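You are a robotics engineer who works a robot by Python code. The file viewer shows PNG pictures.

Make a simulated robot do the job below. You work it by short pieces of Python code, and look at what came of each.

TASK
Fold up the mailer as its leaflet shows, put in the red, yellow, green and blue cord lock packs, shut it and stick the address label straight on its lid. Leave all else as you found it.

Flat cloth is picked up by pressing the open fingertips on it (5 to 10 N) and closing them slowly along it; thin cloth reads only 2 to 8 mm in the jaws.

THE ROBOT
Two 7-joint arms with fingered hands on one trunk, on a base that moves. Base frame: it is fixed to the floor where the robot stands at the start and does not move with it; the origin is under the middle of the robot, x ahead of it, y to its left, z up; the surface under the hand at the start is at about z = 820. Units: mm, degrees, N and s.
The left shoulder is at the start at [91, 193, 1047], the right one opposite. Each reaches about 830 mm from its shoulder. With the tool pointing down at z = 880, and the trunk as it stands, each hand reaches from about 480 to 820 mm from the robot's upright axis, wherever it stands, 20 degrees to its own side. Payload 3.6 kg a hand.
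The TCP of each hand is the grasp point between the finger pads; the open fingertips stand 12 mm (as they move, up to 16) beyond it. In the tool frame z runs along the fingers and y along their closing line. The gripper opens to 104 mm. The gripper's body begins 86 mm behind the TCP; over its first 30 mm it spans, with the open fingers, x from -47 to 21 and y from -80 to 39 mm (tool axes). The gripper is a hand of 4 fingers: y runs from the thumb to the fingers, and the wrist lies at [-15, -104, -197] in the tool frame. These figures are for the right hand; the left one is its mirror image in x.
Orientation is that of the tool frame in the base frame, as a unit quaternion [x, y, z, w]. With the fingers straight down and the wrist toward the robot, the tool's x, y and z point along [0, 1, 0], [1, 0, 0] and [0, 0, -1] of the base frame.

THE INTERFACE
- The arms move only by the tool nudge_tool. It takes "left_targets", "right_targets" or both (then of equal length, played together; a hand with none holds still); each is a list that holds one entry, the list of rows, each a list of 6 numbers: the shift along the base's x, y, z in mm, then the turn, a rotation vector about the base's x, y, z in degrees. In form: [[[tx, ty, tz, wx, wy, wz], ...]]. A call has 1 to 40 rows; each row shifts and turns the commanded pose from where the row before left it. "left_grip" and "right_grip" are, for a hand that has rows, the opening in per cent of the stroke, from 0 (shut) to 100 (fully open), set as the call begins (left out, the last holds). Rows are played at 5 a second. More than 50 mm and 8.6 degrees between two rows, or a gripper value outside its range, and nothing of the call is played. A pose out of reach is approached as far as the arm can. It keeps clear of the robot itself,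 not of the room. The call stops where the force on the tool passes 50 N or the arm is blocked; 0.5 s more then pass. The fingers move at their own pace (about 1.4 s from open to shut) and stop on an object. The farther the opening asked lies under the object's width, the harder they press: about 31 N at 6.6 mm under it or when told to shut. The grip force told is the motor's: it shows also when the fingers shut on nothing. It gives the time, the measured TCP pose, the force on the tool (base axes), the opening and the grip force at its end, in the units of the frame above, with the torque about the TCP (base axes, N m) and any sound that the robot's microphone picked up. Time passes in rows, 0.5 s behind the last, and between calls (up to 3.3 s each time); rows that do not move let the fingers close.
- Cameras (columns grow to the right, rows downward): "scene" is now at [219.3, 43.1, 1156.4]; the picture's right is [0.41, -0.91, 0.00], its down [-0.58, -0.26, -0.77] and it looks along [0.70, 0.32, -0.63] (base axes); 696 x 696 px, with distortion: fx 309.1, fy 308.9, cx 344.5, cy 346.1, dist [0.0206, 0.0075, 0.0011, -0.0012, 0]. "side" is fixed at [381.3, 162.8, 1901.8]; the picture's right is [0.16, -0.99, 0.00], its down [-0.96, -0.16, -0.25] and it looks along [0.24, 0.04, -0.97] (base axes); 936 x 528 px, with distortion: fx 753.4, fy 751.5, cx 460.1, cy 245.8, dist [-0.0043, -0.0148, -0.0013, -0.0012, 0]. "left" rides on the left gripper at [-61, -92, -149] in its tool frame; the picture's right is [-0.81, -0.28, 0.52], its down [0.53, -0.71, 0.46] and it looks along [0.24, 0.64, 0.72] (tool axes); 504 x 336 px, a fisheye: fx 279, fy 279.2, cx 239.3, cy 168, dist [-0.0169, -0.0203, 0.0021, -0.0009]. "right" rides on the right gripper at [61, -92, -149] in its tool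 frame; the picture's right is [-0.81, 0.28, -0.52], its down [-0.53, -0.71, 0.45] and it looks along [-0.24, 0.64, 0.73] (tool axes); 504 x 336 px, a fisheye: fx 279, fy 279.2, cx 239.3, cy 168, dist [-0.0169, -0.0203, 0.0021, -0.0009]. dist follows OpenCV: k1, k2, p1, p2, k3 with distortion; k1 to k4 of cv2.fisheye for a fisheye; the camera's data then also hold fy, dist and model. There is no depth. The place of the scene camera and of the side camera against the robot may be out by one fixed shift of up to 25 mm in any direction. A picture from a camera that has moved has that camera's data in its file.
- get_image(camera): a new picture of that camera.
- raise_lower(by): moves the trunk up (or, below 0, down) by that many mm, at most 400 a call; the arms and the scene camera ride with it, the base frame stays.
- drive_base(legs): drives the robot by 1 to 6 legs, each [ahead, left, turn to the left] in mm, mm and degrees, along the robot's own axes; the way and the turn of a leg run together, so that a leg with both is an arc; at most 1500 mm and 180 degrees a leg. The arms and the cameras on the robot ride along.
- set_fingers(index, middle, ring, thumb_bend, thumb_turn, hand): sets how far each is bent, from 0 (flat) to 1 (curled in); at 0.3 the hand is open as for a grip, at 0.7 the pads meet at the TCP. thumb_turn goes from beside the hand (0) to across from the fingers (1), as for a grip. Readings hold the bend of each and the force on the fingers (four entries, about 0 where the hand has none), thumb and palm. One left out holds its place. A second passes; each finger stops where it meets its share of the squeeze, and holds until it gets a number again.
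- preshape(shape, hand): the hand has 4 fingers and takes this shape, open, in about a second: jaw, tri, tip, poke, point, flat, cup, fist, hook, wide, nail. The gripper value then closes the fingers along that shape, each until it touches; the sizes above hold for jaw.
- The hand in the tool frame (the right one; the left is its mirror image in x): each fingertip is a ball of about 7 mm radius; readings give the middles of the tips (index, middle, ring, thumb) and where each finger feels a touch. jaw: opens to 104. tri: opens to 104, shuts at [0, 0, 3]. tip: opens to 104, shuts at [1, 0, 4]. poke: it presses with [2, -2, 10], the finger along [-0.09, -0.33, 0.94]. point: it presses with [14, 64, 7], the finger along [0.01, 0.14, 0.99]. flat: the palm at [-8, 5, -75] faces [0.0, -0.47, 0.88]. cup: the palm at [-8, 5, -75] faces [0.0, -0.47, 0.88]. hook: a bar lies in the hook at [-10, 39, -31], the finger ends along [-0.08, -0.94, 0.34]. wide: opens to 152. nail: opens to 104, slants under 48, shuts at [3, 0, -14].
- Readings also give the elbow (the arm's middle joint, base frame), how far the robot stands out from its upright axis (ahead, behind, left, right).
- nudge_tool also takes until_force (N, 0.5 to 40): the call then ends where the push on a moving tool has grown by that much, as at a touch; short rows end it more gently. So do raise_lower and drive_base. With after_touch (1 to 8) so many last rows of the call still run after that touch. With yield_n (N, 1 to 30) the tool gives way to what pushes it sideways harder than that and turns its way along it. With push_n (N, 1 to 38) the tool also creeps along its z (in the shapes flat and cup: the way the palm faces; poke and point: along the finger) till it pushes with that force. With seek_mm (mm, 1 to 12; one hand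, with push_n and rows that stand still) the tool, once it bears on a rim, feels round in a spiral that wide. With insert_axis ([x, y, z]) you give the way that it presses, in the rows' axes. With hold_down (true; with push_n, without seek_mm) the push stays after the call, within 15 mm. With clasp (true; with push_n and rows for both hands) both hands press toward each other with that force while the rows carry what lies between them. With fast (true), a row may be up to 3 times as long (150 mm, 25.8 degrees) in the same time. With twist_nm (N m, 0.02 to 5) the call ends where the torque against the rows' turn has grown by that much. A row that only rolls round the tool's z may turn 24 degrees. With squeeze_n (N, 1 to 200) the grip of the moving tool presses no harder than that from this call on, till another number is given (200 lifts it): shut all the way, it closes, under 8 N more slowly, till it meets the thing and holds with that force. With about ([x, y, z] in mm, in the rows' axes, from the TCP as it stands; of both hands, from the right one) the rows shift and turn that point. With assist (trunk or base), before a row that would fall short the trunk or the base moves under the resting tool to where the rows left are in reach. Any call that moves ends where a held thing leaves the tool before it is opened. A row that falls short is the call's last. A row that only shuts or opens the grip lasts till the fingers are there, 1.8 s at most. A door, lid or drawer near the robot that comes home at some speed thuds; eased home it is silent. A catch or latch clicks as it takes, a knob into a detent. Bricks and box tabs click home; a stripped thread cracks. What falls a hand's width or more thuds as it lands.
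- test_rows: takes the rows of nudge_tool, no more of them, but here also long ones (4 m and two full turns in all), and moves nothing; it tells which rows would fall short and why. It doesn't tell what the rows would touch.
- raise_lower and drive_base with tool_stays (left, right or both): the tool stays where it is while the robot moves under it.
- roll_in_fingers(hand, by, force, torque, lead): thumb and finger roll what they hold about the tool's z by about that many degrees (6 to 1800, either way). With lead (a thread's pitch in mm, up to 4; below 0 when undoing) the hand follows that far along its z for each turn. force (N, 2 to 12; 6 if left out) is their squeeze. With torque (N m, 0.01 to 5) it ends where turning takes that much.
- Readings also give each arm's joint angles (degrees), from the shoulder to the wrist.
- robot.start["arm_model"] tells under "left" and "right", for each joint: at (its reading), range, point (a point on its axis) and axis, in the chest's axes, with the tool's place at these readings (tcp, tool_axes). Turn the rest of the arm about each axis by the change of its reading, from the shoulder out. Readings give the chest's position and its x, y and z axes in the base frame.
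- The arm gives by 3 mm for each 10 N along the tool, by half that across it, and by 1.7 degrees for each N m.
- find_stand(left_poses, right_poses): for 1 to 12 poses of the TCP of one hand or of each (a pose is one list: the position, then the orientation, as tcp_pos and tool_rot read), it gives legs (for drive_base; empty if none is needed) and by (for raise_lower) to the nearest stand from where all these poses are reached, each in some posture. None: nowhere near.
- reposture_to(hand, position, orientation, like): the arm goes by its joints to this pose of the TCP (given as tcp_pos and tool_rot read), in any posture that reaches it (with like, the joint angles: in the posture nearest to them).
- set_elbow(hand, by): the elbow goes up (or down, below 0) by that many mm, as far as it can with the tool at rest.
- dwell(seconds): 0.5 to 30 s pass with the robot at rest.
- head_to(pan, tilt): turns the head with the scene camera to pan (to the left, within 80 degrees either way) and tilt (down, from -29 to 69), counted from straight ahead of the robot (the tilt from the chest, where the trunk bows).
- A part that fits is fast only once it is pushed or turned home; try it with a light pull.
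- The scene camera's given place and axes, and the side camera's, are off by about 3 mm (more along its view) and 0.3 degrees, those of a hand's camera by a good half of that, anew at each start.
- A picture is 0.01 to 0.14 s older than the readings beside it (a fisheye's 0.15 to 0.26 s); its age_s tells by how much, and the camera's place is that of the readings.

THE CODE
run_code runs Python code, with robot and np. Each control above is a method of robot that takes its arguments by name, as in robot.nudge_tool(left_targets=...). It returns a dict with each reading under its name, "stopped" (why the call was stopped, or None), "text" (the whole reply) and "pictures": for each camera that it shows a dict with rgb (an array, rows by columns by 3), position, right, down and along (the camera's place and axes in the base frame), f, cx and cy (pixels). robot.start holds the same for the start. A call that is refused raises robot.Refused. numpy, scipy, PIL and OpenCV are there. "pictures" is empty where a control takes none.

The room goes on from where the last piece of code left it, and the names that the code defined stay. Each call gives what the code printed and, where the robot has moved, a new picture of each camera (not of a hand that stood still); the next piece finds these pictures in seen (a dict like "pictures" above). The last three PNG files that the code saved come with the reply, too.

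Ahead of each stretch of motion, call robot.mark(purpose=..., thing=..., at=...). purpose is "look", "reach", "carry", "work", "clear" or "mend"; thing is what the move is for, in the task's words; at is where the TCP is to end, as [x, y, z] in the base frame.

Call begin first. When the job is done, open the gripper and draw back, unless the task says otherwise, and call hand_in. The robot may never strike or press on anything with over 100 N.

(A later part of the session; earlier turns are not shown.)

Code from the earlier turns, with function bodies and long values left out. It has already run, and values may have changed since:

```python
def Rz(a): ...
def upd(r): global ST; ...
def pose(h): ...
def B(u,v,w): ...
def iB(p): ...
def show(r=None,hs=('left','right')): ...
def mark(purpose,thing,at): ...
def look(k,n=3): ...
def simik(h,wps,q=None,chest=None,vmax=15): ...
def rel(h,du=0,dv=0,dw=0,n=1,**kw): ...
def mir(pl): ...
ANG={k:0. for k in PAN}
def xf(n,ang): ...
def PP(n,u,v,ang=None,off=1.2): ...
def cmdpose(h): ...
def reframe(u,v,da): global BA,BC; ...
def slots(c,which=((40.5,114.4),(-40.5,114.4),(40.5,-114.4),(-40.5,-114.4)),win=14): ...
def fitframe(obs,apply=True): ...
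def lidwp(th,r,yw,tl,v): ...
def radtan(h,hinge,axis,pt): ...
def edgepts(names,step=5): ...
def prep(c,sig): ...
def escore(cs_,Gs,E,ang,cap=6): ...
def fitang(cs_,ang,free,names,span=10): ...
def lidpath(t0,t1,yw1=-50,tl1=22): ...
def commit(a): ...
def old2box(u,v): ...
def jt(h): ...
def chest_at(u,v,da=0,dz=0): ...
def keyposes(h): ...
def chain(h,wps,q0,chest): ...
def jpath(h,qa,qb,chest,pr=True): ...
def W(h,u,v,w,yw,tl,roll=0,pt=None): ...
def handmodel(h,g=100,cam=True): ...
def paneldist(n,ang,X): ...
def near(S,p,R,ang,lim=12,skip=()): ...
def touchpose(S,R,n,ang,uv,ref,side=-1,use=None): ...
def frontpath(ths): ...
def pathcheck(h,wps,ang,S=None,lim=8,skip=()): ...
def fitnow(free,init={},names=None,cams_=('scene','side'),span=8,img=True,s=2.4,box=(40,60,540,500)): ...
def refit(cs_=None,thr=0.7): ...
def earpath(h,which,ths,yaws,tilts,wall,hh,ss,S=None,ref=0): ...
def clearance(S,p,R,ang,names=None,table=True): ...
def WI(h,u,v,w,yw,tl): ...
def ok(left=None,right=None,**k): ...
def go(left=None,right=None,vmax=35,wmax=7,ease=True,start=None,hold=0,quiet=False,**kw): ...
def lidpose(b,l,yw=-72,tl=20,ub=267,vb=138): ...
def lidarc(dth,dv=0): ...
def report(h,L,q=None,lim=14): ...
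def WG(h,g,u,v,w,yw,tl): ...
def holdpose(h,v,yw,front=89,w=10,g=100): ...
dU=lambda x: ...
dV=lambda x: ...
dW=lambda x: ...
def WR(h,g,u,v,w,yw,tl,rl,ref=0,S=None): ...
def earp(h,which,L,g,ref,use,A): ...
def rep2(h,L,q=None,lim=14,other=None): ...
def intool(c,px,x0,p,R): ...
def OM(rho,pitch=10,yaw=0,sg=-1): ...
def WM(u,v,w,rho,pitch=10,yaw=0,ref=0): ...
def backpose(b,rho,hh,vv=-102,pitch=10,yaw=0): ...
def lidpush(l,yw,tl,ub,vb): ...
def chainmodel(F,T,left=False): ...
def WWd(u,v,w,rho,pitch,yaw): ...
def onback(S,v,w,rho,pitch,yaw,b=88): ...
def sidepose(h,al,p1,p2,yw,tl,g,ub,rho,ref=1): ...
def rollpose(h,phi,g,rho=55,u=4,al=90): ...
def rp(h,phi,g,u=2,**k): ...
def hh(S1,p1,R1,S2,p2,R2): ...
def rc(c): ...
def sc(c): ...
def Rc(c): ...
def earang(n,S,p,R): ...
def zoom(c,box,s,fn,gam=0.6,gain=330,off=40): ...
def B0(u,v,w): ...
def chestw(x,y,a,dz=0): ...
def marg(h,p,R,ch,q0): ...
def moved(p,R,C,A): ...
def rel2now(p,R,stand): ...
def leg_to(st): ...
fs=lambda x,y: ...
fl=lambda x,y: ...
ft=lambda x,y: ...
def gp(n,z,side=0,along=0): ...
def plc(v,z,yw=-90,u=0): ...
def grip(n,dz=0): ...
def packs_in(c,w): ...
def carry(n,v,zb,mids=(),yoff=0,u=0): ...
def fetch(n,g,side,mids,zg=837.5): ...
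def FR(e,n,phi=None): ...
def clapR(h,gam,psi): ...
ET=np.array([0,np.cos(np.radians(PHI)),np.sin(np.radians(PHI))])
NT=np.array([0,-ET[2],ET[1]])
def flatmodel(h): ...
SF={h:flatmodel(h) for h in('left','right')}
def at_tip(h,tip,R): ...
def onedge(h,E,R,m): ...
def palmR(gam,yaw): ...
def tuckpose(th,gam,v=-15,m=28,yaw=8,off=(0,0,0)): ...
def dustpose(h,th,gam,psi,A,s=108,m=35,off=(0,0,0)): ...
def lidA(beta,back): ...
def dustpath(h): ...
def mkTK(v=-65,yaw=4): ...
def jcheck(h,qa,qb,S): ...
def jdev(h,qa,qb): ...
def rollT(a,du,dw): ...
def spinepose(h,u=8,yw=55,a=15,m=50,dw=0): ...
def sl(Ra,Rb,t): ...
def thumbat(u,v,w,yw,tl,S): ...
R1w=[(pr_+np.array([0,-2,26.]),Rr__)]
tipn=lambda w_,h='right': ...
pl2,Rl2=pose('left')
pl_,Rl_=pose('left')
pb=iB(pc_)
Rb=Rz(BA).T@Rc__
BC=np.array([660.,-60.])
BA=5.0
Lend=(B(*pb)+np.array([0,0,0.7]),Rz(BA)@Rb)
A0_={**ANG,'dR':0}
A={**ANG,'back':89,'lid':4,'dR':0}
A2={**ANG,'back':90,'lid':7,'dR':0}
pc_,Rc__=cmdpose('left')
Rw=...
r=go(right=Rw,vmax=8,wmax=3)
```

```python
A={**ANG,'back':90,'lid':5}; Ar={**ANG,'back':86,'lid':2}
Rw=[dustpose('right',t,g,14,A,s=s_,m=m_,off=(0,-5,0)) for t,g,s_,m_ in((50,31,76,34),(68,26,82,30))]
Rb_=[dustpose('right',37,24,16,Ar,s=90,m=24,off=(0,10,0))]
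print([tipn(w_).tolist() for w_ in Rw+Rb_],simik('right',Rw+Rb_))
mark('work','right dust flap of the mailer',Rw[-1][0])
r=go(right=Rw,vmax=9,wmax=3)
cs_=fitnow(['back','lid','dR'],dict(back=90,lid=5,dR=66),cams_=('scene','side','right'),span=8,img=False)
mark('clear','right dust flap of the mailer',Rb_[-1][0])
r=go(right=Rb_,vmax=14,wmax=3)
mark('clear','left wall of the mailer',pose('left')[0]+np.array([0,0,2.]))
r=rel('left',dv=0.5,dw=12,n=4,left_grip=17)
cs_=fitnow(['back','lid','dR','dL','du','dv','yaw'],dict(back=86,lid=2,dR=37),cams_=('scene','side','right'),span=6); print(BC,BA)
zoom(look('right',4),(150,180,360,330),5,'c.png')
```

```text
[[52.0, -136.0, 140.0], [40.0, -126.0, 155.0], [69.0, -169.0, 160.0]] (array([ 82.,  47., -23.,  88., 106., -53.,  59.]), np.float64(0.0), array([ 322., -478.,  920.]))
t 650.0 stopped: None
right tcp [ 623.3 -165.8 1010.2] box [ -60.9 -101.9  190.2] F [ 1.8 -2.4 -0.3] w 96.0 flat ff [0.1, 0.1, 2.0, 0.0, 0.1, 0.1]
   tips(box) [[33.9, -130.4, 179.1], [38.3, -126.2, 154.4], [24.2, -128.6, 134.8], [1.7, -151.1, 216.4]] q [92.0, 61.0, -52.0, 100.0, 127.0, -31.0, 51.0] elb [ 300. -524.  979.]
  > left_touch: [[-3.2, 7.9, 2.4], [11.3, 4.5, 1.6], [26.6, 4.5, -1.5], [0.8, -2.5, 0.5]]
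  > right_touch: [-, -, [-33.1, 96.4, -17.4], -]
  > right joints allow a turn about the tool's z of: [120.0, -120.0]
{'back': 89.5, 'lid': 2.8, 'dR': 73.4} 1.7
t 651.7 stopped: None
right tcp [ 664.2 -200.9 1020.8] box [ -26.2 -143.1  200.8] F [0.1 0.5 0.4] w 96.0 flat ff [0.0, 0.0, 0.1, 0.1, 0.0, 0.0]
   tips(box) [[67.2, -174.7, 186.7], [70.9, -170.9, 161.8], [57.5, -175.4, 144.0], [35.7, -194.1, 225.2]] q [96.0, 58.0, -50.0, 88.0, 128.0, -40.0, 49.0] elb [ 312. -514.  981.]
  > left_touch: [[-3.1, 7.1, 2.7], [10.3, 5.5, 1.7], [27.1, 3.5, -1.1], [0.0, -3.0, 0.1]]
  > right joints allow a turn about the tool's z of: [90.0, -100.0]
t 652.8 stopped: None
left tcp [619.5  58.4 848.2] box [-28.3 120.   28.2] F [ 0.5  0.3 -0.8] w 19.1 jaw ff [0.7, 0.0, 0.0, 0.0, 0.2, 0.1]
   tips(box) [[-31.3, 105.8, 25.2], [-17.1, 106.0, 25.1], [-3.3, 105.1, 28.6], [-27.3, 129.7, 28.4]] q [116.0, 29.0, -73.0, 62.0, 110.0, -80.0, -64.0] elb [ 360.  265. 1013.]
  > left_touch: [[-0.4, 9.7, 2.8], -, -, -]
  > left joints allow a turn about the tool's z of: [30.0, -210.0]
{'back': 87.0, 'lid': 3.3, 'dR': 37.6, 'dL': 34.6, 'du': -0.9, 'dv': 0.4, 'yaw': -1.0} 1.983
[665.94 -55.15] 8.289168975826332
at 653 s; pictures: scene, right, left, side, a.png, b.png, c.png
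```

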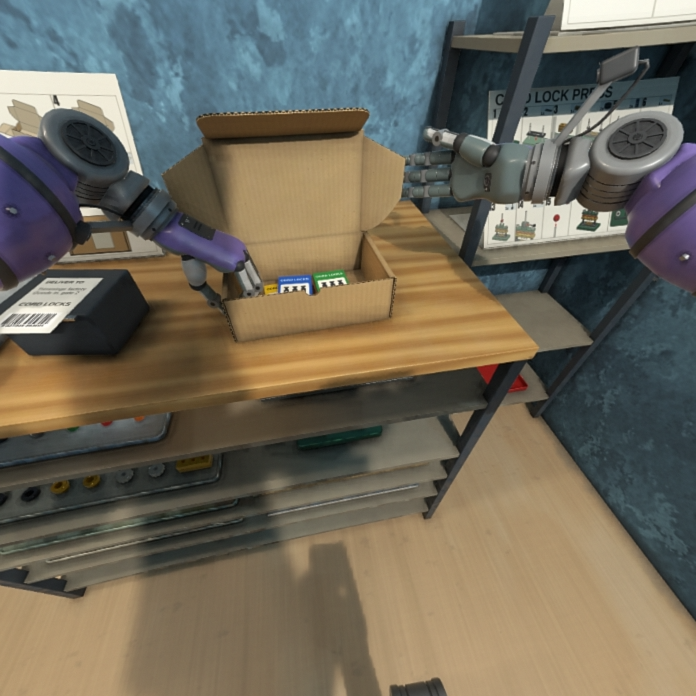

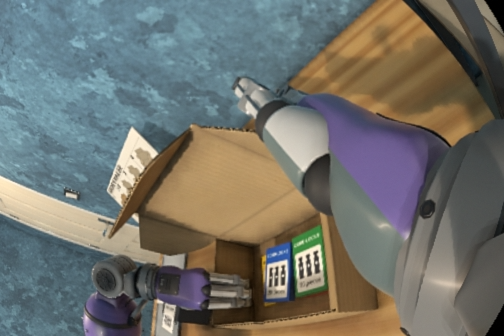

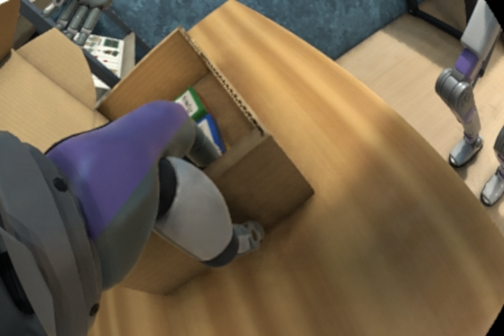

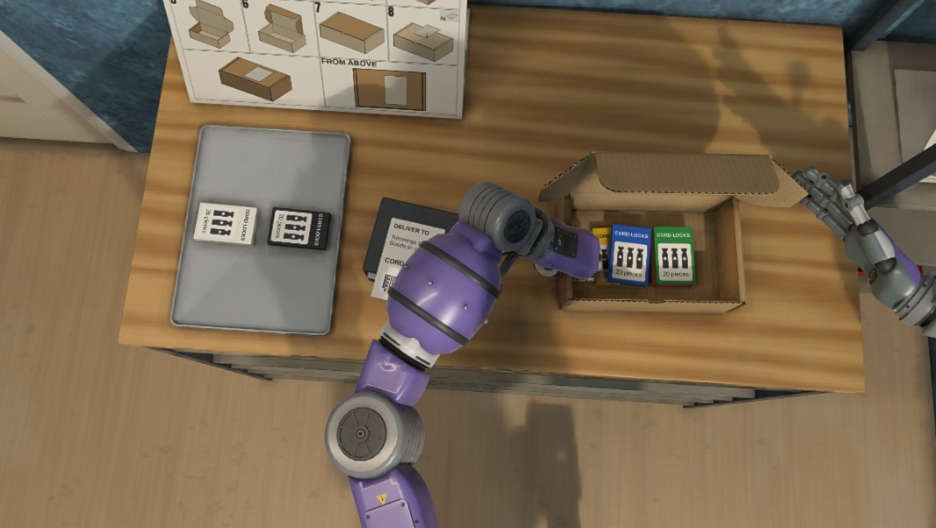

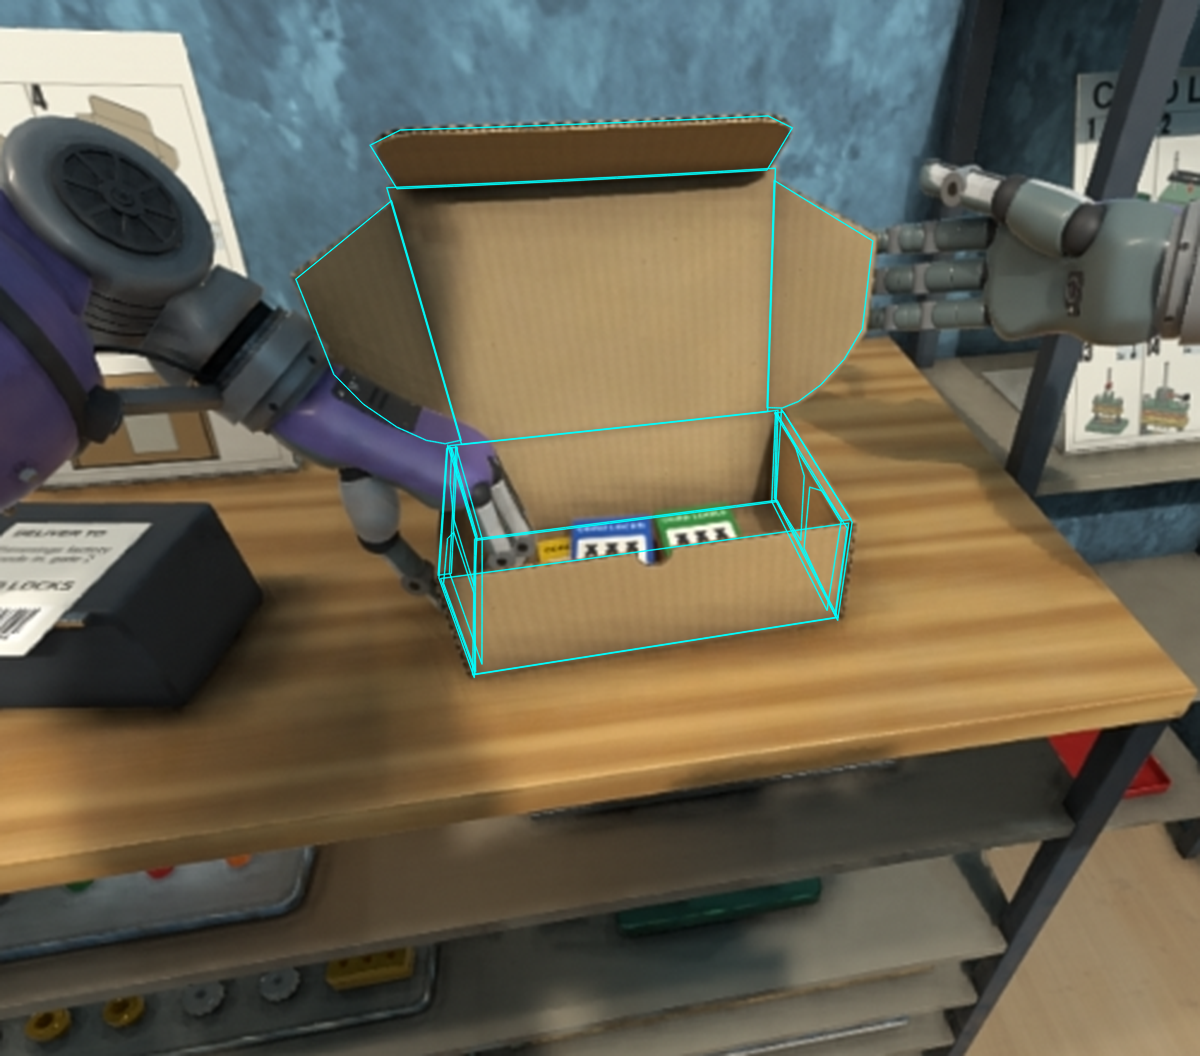

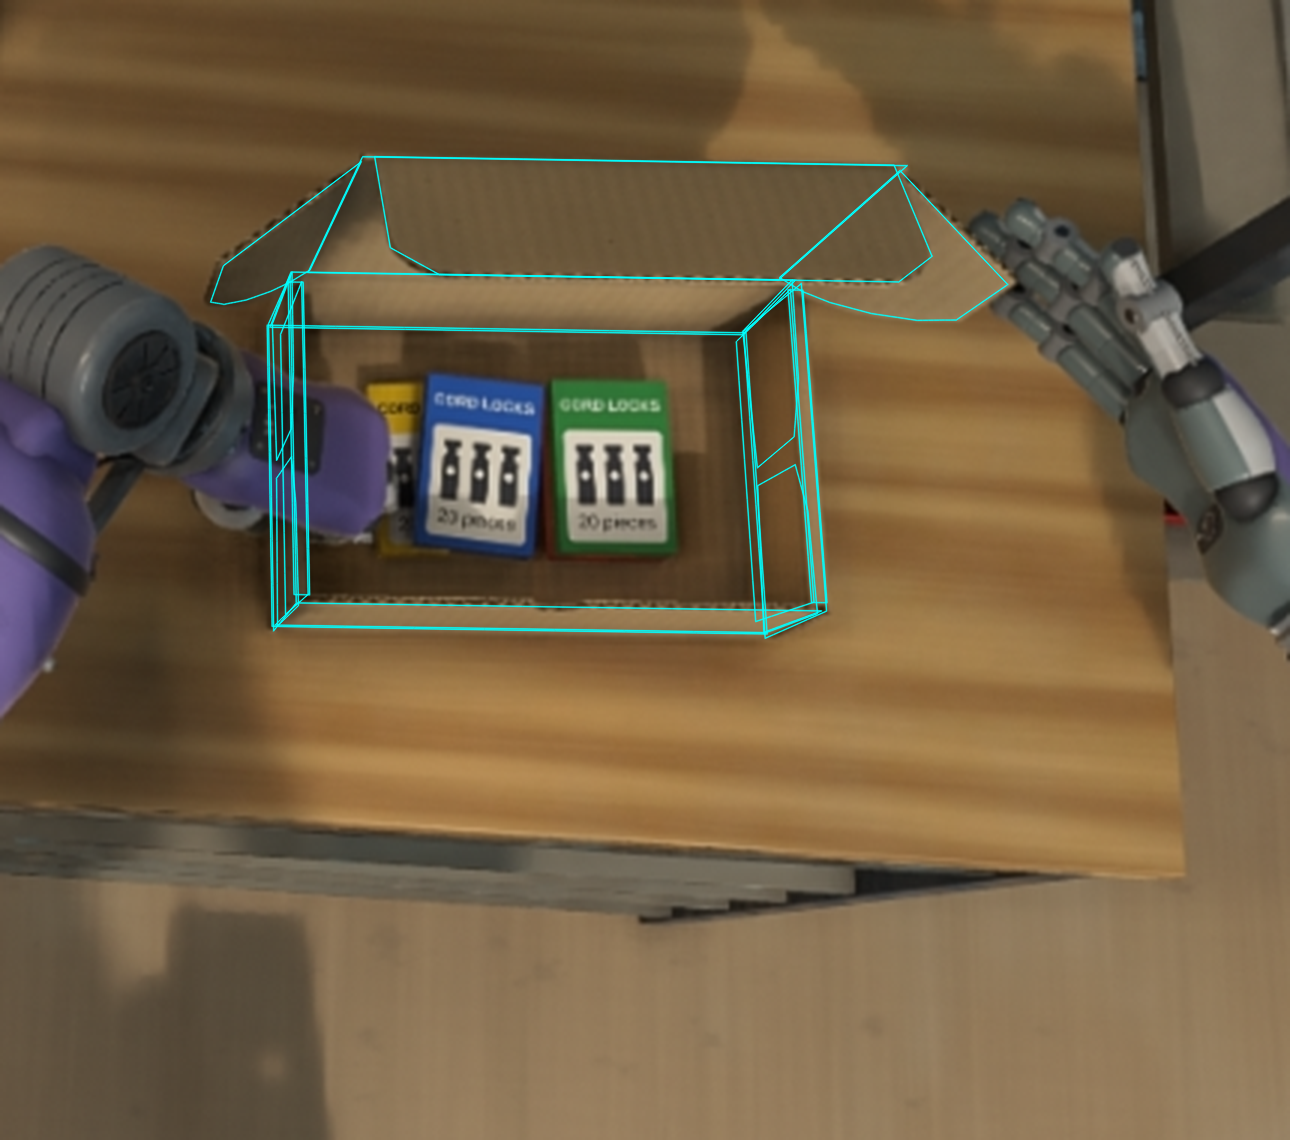

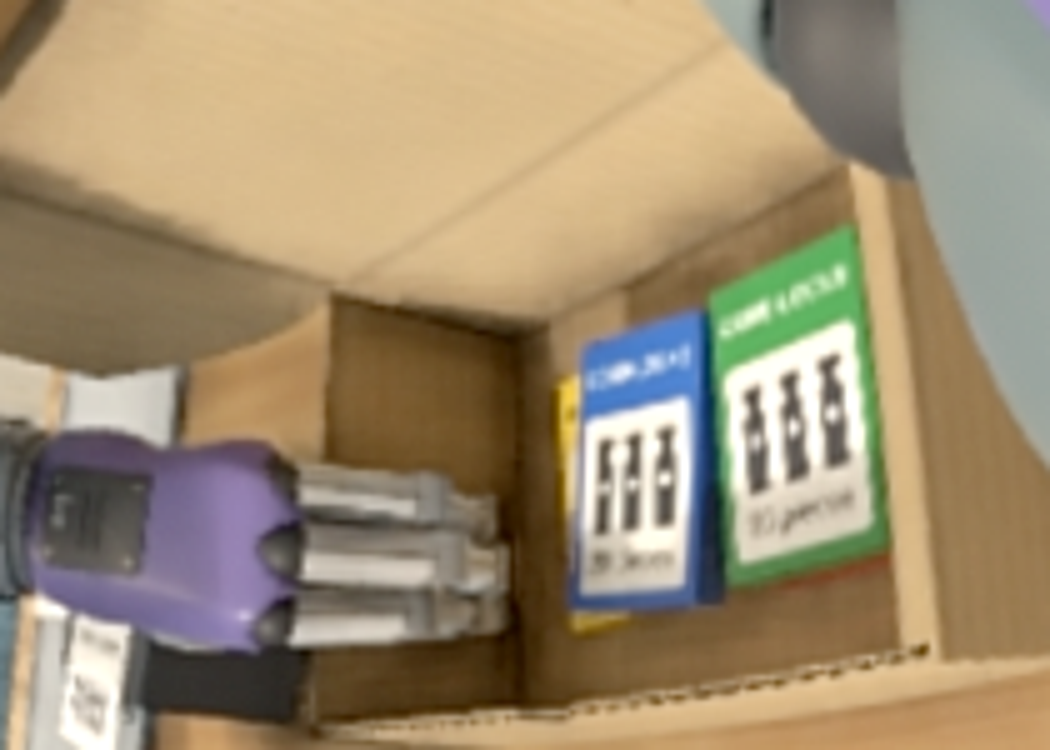

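```python
pl_,Rl_=pose('left')
mark('clear','left wall of the mailer',B(-28,122,100))
r=rel('left',dv=-1,dw=16,n=2,left_grip=32)
print(r['left_finger forces'],r['left_touch'] if 'left_touch' in r else '')
zoom(look('right',4),(150,180,360,330),5,'c.png')
for yw,a in ((55,10),(62,10)):
    w_=spinepose('left',u=4,yw=yw,a=a,m=48,dw=30); print(iB(w_[0]).round(),near(SF['left'],*w_,ANG,25),near(handmodel('left',32),*w_,ANG,25),simik('left',[(B(-28,122,100),Rl_),w_]))
```

```text
t 653.7 stopped: None
left tcp [622.   57.2 865.4] box [-27.3 117.5  45.4] F [ 0.4 -0.4  1.1] w 35.0 jaw ff [0.0, 0.0, 0.0, 0.0, 0.0, 0.0]
   tips(box) [[-36.6, 94.8, 41.0], [-18.7, 92.9, 43.4], [-3.5, 90.0, 45.7], [-24.1, 141.6, 43.7]] q [118.0, 29.0, -72.0, 61.0, 110.0, -81.0, -63.0] elb [ 361.  258. 1022.]
  > left joints allow a turn about the tool's z of: [30.0, -210.0]
[0.0, 0.0, 0.0, 0.0, 0.0, 0.0] 
[-26. 152.  55.] {} {'eFL': (1, 4), 'eBL': (15, 10), 'oL': (-2, 5), 'sL': (-1, 5), 'iL': (5, 5)} (array([ 94.,  50., -52., 100.,  82., -49., -18.]), np.float64(0.0), array([261., 352., 956.]))
[-23. 155.  56.] {} {'eFL': (4, 4), 'eBL': (15, 10), 'oL': (0, 5), 'sL': (2, 5), 'iL': (7, 5)} (array([ 94.,  48., -49.,  93.,  92., -54., -31.]), np.float64(0.0), array([271., 343., 953.]))
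at 654 s; pictures: scene, left, side, c.png
```

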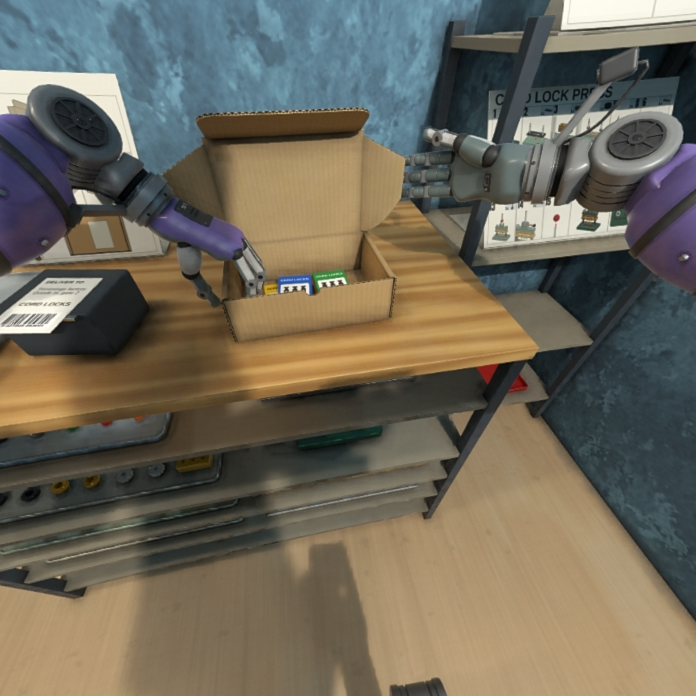

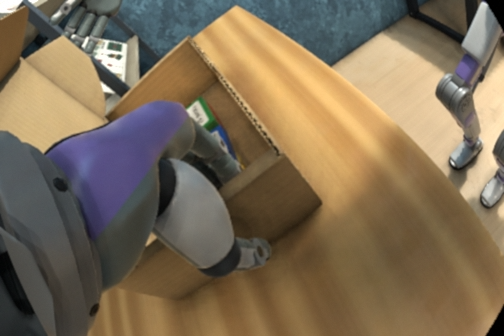

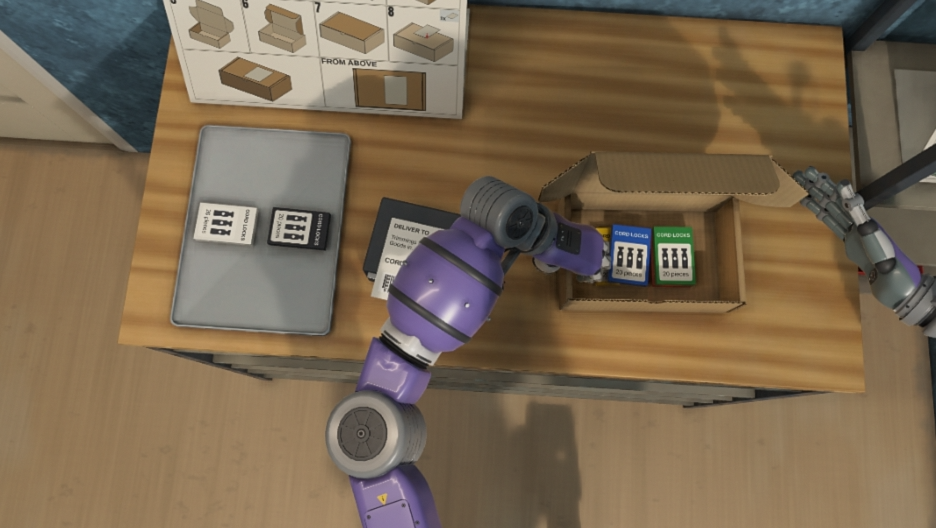

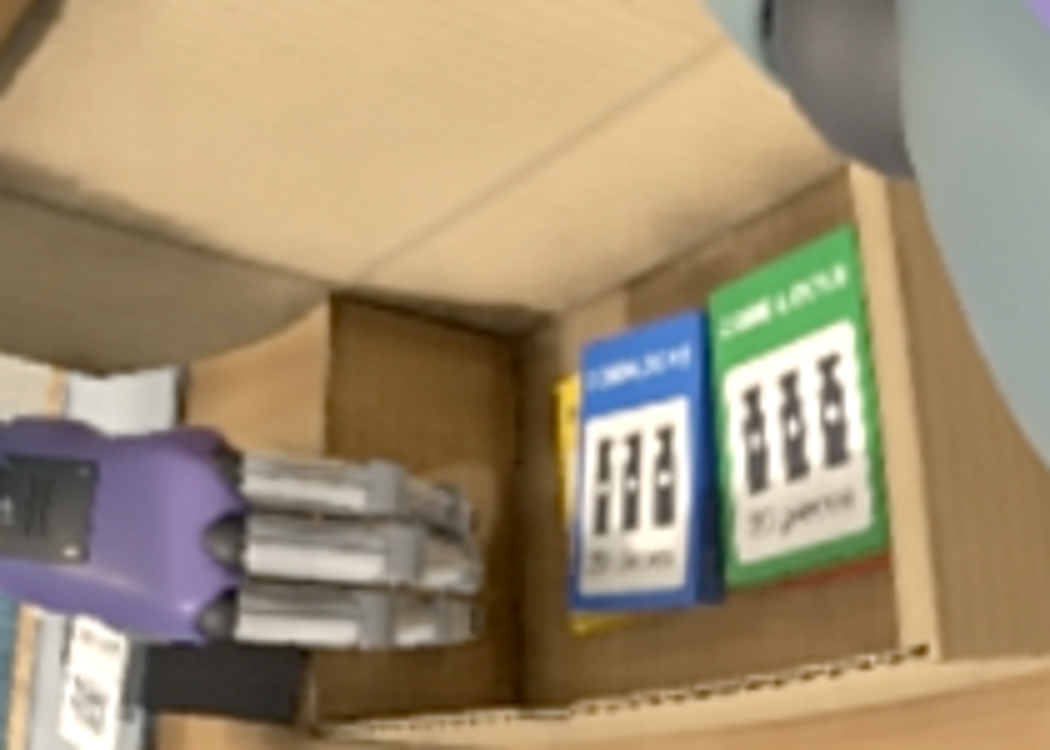

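```python
wS=spinepose('left',u=8,yw=58,a=11,m=50,dw=9)
pl_,Rl_=pose('left')
Lw=[(B(-28,120,80),sl(Rl_,wS[1],0.1)),(B(-28,132,100),sl(Rl_,wS[1],0.35))]
pathcheck('left',Lw,ANG,handmodel('left',32),12); print(near(SF['left'],*Lw[-1],ANG,30))
mark('reach','left wall of the mailer',wS[0])
r=go(left=Lw,vmax=25,wmax=7)
r=upd(robot.preshape(shape='flat',hand='left'))
pathcheck('left',[wS],ANG,SF['left'],12)
r=go(left=[wS],vmax=20,wmax=7)
mark('work','left wall of the mailer',wS[0]-np.array([0,0,12.]))
r=rel('left',dw=-20,n=6,until_force=19)
zoom(look('right',4),(150,180,360,330),5,'c.png')
```

```text
left near: {'iL': (7, 0, 0.5), 'sL': (8, 0, 0.5)}
{}
t 655.3 stopped: None
left tcp [617.3  72.1 919.4] box [-29.8 132.9  99.4] F [ 0.7 -1.1  0.1] w 33.5 jaw ff [0.0, 0.0, 0.0, 0.0, 0.0, 0.1]
   tips(box) [[-33.4, 108.4, 97.2], [-15.8, 110.9, 100.5], [-0.5, 111.9, 103.9], [-32.1, 157.6, 93.0]] q [120.0, 39.0, -70.0, 76.0, 110.0, -72.0, -48.0] elb [ 329.  305. 1038.]
  > left joints allow a turn about the tool's z of: [60.0, -210.0]
left near: {'oL': (10, 13, 0.86), 'sL': (8, 7, 0.86), 'iL': (9, 7, 0.86)}
t 658.0 stopped: None
left tcp [622.5  92.4 853.9] box [-21.7 152.3  33.9] F [-0.4 -0.7 -0.4] w 95.9 flat ff [0.0, 0.0, 0.0, 0.0, 0.1, 0.1]
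   tips(box) [[6.1, 72.4, 86.7], [31.9, 75.4, 87.9], [45.1, 94.1, 92.1], [-42.0, 94.3, 92.7]] q [106.0, 53.0, -71.0, 96.0, 94.0, -39.0, -25.0] elb [267. 360. 991.]
  > left joints allow a turn about the tool's z of: [150.0, -180.0]
t 659.8 stopped: None
left tcp [623.5  92.1 842.1] box [-20.8 151.8  22.1] F [-1.7  0.8 10.4] w 95.9 flat ff [0.0, 0.1, 0.0, 0.0, 10.1, 0.0]
   tips(box) [[7.7, 72.6, 75.7], [33.4, 75.8, 76.7], [46.6, 94.6, 80.6], [-40.1, 95.0, 81.9]] q [104.0, 53.0, -71.0, 95.0, 94.0, -38.0, -26.0] elb [264. 359. 983.]
  > left_touch: [-, -, -, [-35.0, 36.7, -52.1]]
  > left joints allow a turn about the tool's z of: [150.0, -10.0]
at 660 s; pictures: scene, left, side, c.png
```

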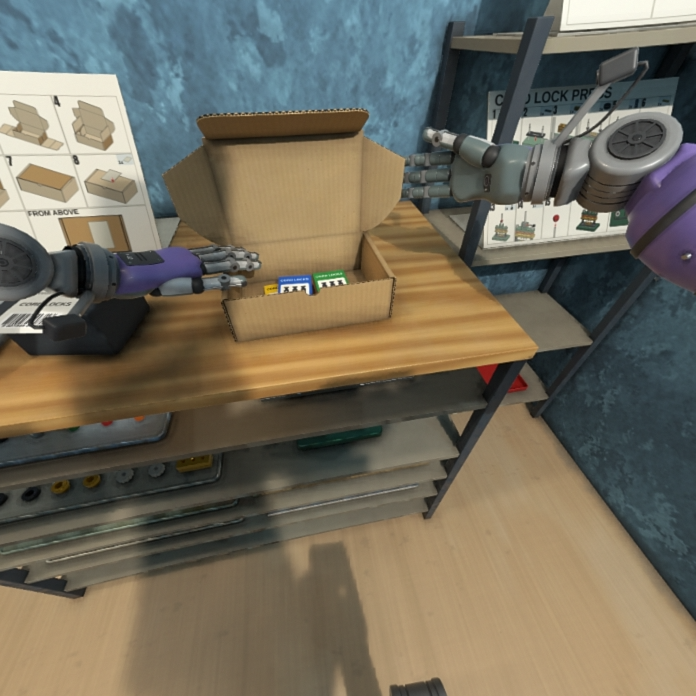

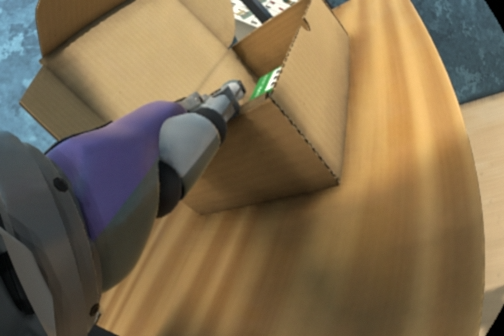

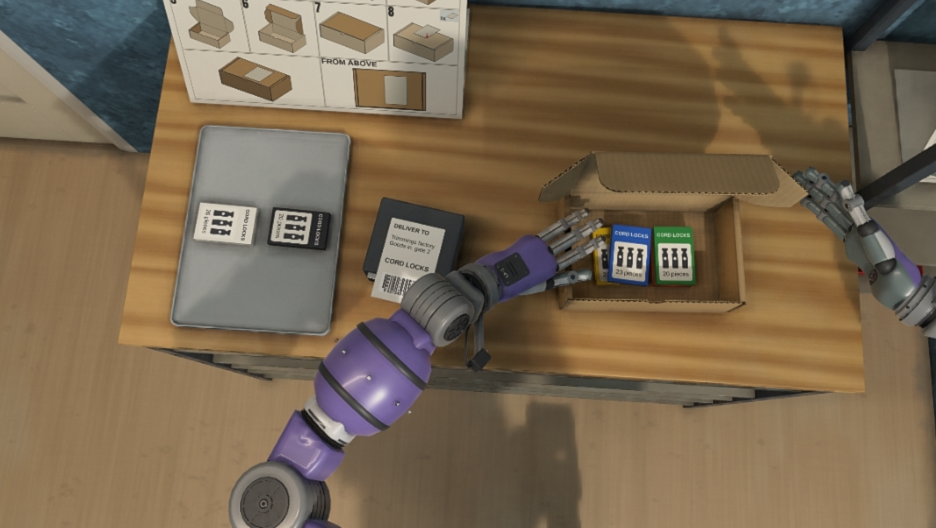

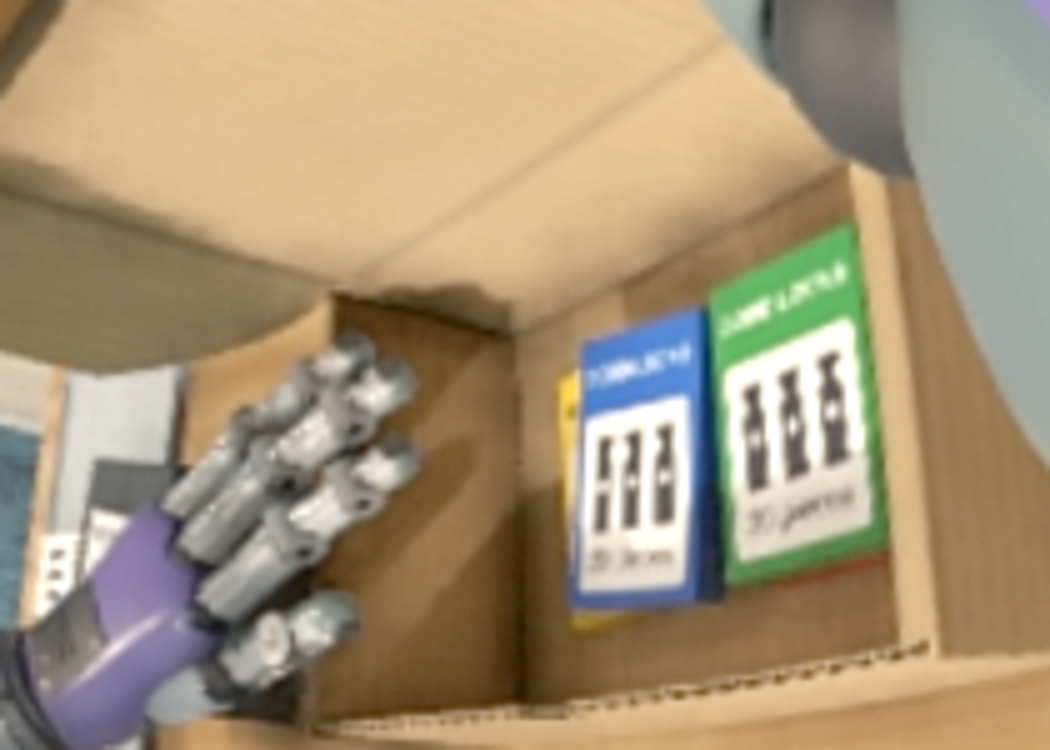

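```python
r=rel('left',dw=-7,n=3)
zoom(look('right',4),(150,180,360,330),5,'c.png')
```

```text
t 660.9 stopped: None
left tcp [624.   90.8 840.5] box [-20.5 150.5  20.5] F [-2.4  1.1 17.7] w 95.9 flat ff [0.1, 0.1, 0.0, 0.0, 17.7, 0.0]
   tips(box) [[7.7, 72.1, 75.4], [33.4, 75.3, 76.6], [46.6, 94.2, 80.3], [-39.8, 95.8, 81.5]] q [103.0, 53.0, -70.0, 95.0, 94.0, -37.0, -27.0] elb [265. 357. 985.]
  > left_touch: [-, -, -, [-35.8, 37.7, -51.8]]
  > left joints allow a turn about the tool's z of: [150.0, -10.0]
  > heard: click, click
at 661 s; pictures: scene, side, c.png
```

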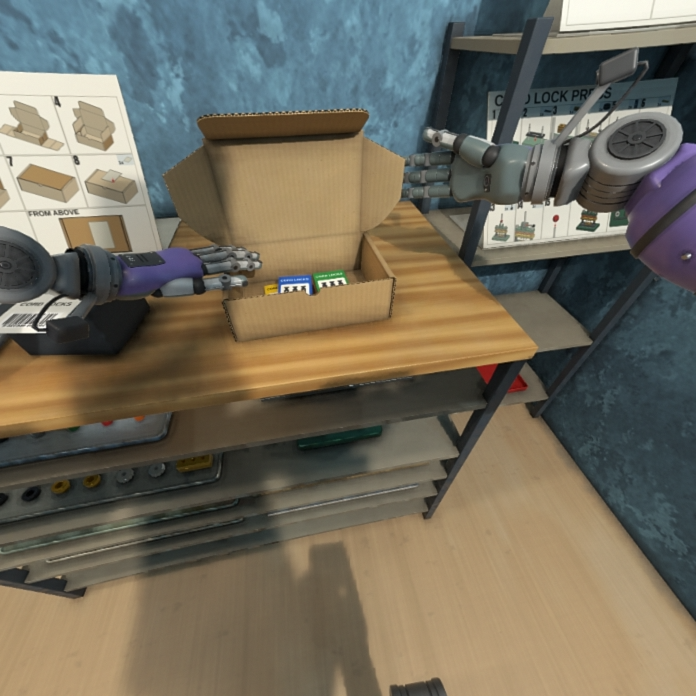

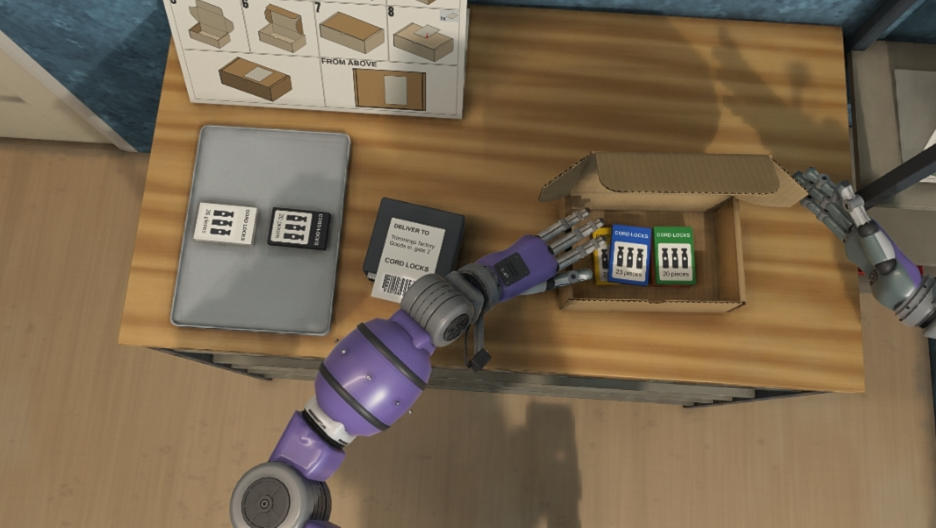

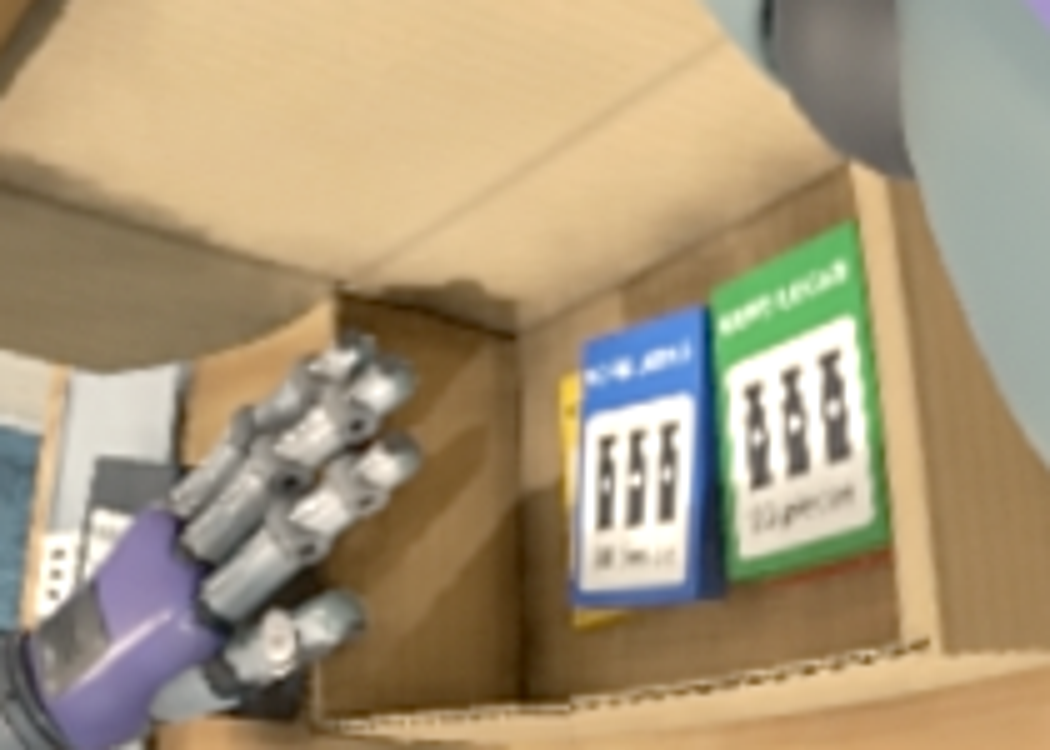

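```python
ANG.update(back=87,lid=3,dL=35,dR=37)
def flaptip(h,th,d,s,A,gam,psi,defl=0):
    sg=1 if h=='left' else -1; n='dL' if sg>0 else 'dR'; a={**A,n:th}; R=clapR(h,gam,psi); Rp,_=xf(n,a); out=-(Rz(BA)@Rp[:,2])
    return at_tip(h,PP(n,151+s,sg*(110+d),a)+8.2*out+defl*(R@NT),R)
def flapedge(h,th,A,gam,psi,m=43,s=110,gap=0):
    sg=1 if h=='left' else -1; n='dL' if sg>0 else 'dR'; a={**A,n:th}; R=clapR(h,gam,psi)
    return at_tip(h,PP(n,151+s,sg*175,a)+(1-gap)*(R@NT)+m*(R@ET),R)
def clappath(h,gam=12,psi=28,psi2=18):
    A=dict(ANG); A1=lidA(90,88)
    pre=flapedge(h,36,A,gam+4,psi,gap=12)
    cl_=[flapedge(h,36,A,gam+2,psi),flapedge(h,50,A,gam,psi,gap=-1.5),flaptip(h,66,22,93,A1,gam,psi,3),flaptip(h,82,22,93,A1,gam,psi,4),flaptip(h,98,22,93,A1,gam,psi,4.5)]
    lo=[flaptip(h,98,d,s,lidA(be,bk),gam+dg,ps,4.5) for be,bk,d,s,ps,dg in((80,89.5,23,89,psi-2,0),(68,90,24,86,psi-(psi-psi2)*0.5,1),(56,90,25,85,psi-(psi-psi2)*0.8,2),(44,90,26,85,psi2,3))]
    return pre,cl_,lo
pl_,Rl_=pose('left')
for gam,psi,psi2 in ((12,28,18),(12,38,30),(16,34,30)):
    print('==',gam,psi,psi2)
    for h in ('left','right'):
        pre,cl_,lo=clappath(h,gam,psi,psi2)
        W_=([(pl_+np.array([0,0,28.]),Rl_),at_tip(h,B(28,150,130),sl(Rl_,pre[1],0.4)),at_tip(h,B(50,188,155),sl(Rl_,pre[1],0.8))] if h=='left' else [])+[pre]
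        q=None
        for nm_,ws in (('pre',W_),('clap',cl_),('low1',lo[:2]),('low2',lo[2:])):
            q,e,elb=simik(h,ws,q); print(h,nm_,tipn(ws[-1],h),q.astype(int).tolist(),e,elb)
pre,cl_,lo=clappath('left'); print([tipn(w_,'left').tolist() for w_ in [pre]+cl_+lo])
```

```text
== 12 28 18
left pre [ 81. 161. 165.] [93, 46, -37, 104, 72, -52, 110] 0.0 [273. 340. 953.]
left clap [ 55. 111. 170.] [91, 35, -33, 112, 53, -65, 123] 0.0 [302. 297. 924.]
left low1 [ 20. 110. 147.] [76, 33, -24, 123, 45, -65, 119] 0.0 [267. 285. 867.]
left low2 [ -5. 110. 116.] [61, 29, -17, 129, 42, -60, 109] 0.0 [217. 267. 816.]
right pre [  81. -161.  165.] [104, 55, -52, 92, 100, -45, 87] 0.0 [ 337. -498. 1000.]
right clap [  55. -111.  170.] [103, 53, -51, 105, 78, -46, 112] 0.0 [ 343. -490.  993.]
right low1 [  20. -110.  147.] [90, 58, -45, 116, 70, -39, 114] 0.0 [ 307. -513.  965.]
right low2 [  -5. -110.  116.] [75, 61, -38, 121, 66, -29, 109] 0.0 [ 270. -528.  941.]
== 12 38 30
left pre [ 77. 161. 159.] [101, 45, -41, 98, 79, -60, 114] 0.0 [289. 336. 979.]
left clap [ 55. 111. 170.] [102, 37, -41, 105, 64, -68, 128] 0.0 [318. 304. 973.]
left low1 [ 20. 110. 147.] [90, 38, -33, 117, 57, -69, 129] 0.0 [291. 308. 925.]
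left low2 [ -5. 110. 116.] [74, 36, -25, 125, 51, -67, 123] 0.0 [255. 299. 870.]
right pre [  77. -161.  159.] [108, 50, -49, 85, 99, -58, 93] 0.0 [ 356. -479. 1006.]
right clap [  55. -111.  170.] [108, 47, -49, 98, 84, -59, 112] 0.0 [ 365. -469. 1006.]
right low1 [  20. -110.  147.] [98, 54, -44, 110, 80, -53, 115] 0.0 [ 332. -497.  980.]
right low2 [  -5. -110.  116.] [85, 59, -40, 118, 77, -44, 112] 0.0 [ 297. -518.  957.]
== 16 34 30
left pre [ 78. 158. 161.] [97, 46, -38, 98, 82, -56, 106] 0.0 [280. 339. 964.]
left clap [ 55. 111. 170.] [98, 40, -38, 107, 66, -62, 123] 0.0 [303. 315. 958.]
left low1 [ 20. 110. 147.] [87, 41, -31, 117, 61, -63, 123] 0.0 [277. 318. 919.]
left low2 [ -5. 110. 117.] [74, 40, -24, 123, 58, -61, 119] 0.0 [245. 313. 876.]
right pre [  78. -158.  161.] [104, 51, -46, 85, 104, -55, 85] 0.0 [ 351. -483.  995.]
right clap [  55. -111.  170.] [103, 49, -46, 98, 88, -54, 105] 0.0 [ 354. -478.  991.]
right low1 [  20. -110.  147.] [95, 55, -43, 109, 86, -49, 106] 0.0 [ 323. -503.  974.]
right low2 [  -5. -110.  117.] [85, 60, -40, 115, 87, -42, 102] 0.0 [ 292. -522.  960.]
[[81.0, 161.0, 165.0], [78.0, 151.0, 167.0], [67.0, 140.0, 167.0], [61.0, 124.0, 169.0], [57.0, 117.0, 170.0], [55.0, 111.0, 170.0], [37.0, 111.0, 160.0], [20.0, 110.0, 147.0], [6.0, 110.0, 133.0], [-5.0, 110.0, 116.0]]
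at 661 s; pictures: none, as the robot has not moved
```

```python
CPp={h:clappath(h,12,32,28) for h in ('left','right')}
pl_,Rl_=pose('left'); pre=CPp['left'][0]
Lw=[(pl_+np.array([0,0,24.]),Rl_),at_tip('left',B(24,140,126),sl(Rl_,pre[1],0.35)),at_tip('left',B(44,184,150),sl(Rl_,pre[1],0.75)),pre]
pathcheck('left',Lw,ANG,SF['left'],14); pathcheck('right',[CPp['right'][0]],ANG,SF['right'],14)
print(tipn(pose('right')),tipn(CPp['right'][0]))
mark('reach','dust flaps of the mailer',pre[0])
Rw=[flapedge('right',37,ANG,16,32,gap=17)]
r=go(left=[(*Lw[0],16)]+Lw[1:],right=Rw,vmax=28,wmax=7)
cs_=fitnow(['back','lid','dR','dL','du','dv','yaw'],{},cams_=('scene','side','left','right'),span=5); print(BC,BA)
```

```text
left near: {'oL': (11, 13, 0.0), 'sL': (8, 7, 0.0), 'iL': (10, 7, 0.0), 'dL': (0, 16, 0.97)}
right near: {'dR': (1, 17, 0.8)}
[  74. -169.  161.] [  79. -161.  163.]
t 666.8 stopped: None
left tcp [ 647.8   66.9 1036.7] box [ -0.4 123.4 216.7] F [ 0.3 -0.1 -0.9] w 95.9 flat ff [0.0, 0.0, 0.1, 0.0, 0.1, 0.1]
   tips(box) [[82.1, 165.9, 180.2], [78.7, 163.1, 154.5], [60.2, 166.2, 141.0], [59.6, 181.2, 227.0]] q [120.0, 57.0, -74.0, 102.0, 88.0, -34.0, 113.0] elb [ 258.  372. 1042.]
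right tcp [ 685.3 -178.1 1043.4] box [   1.4 -124.5  223.4] F [ 0.2  0.1 -0.5] w 96.0 flat ff [0.1, 0.1, 0.0, 0.1, 0.0, 0.0]
   tips(box) [[82.7, -168.6, 186.3], [79.6, -166.0, 161.1], [61.3, -169.3, 148.1], [61.3, -182.4, 233.2]] q [115.0, 57.0, -66.0, 89.0, 109.0, -43.0, 87.0] elb [ 338. -505. 1031.]
  > left joints allow a turn about the tool's z of: [160.0, -110.0]
  > right joints allow a turn about the tool's z of: [80.0, -130.0]
{'back': 87.9, 'lid': 2.1, 'dR': 36.9, 'dL': 35.6, 'du': 0.5, 'dv': 0.6, 'yaw': 0.0} 2.538
[666.38 -54.46] 8.296329753241952
at 667 s; pictures: scene, right, left, side, a.png, b.png, c.png
```

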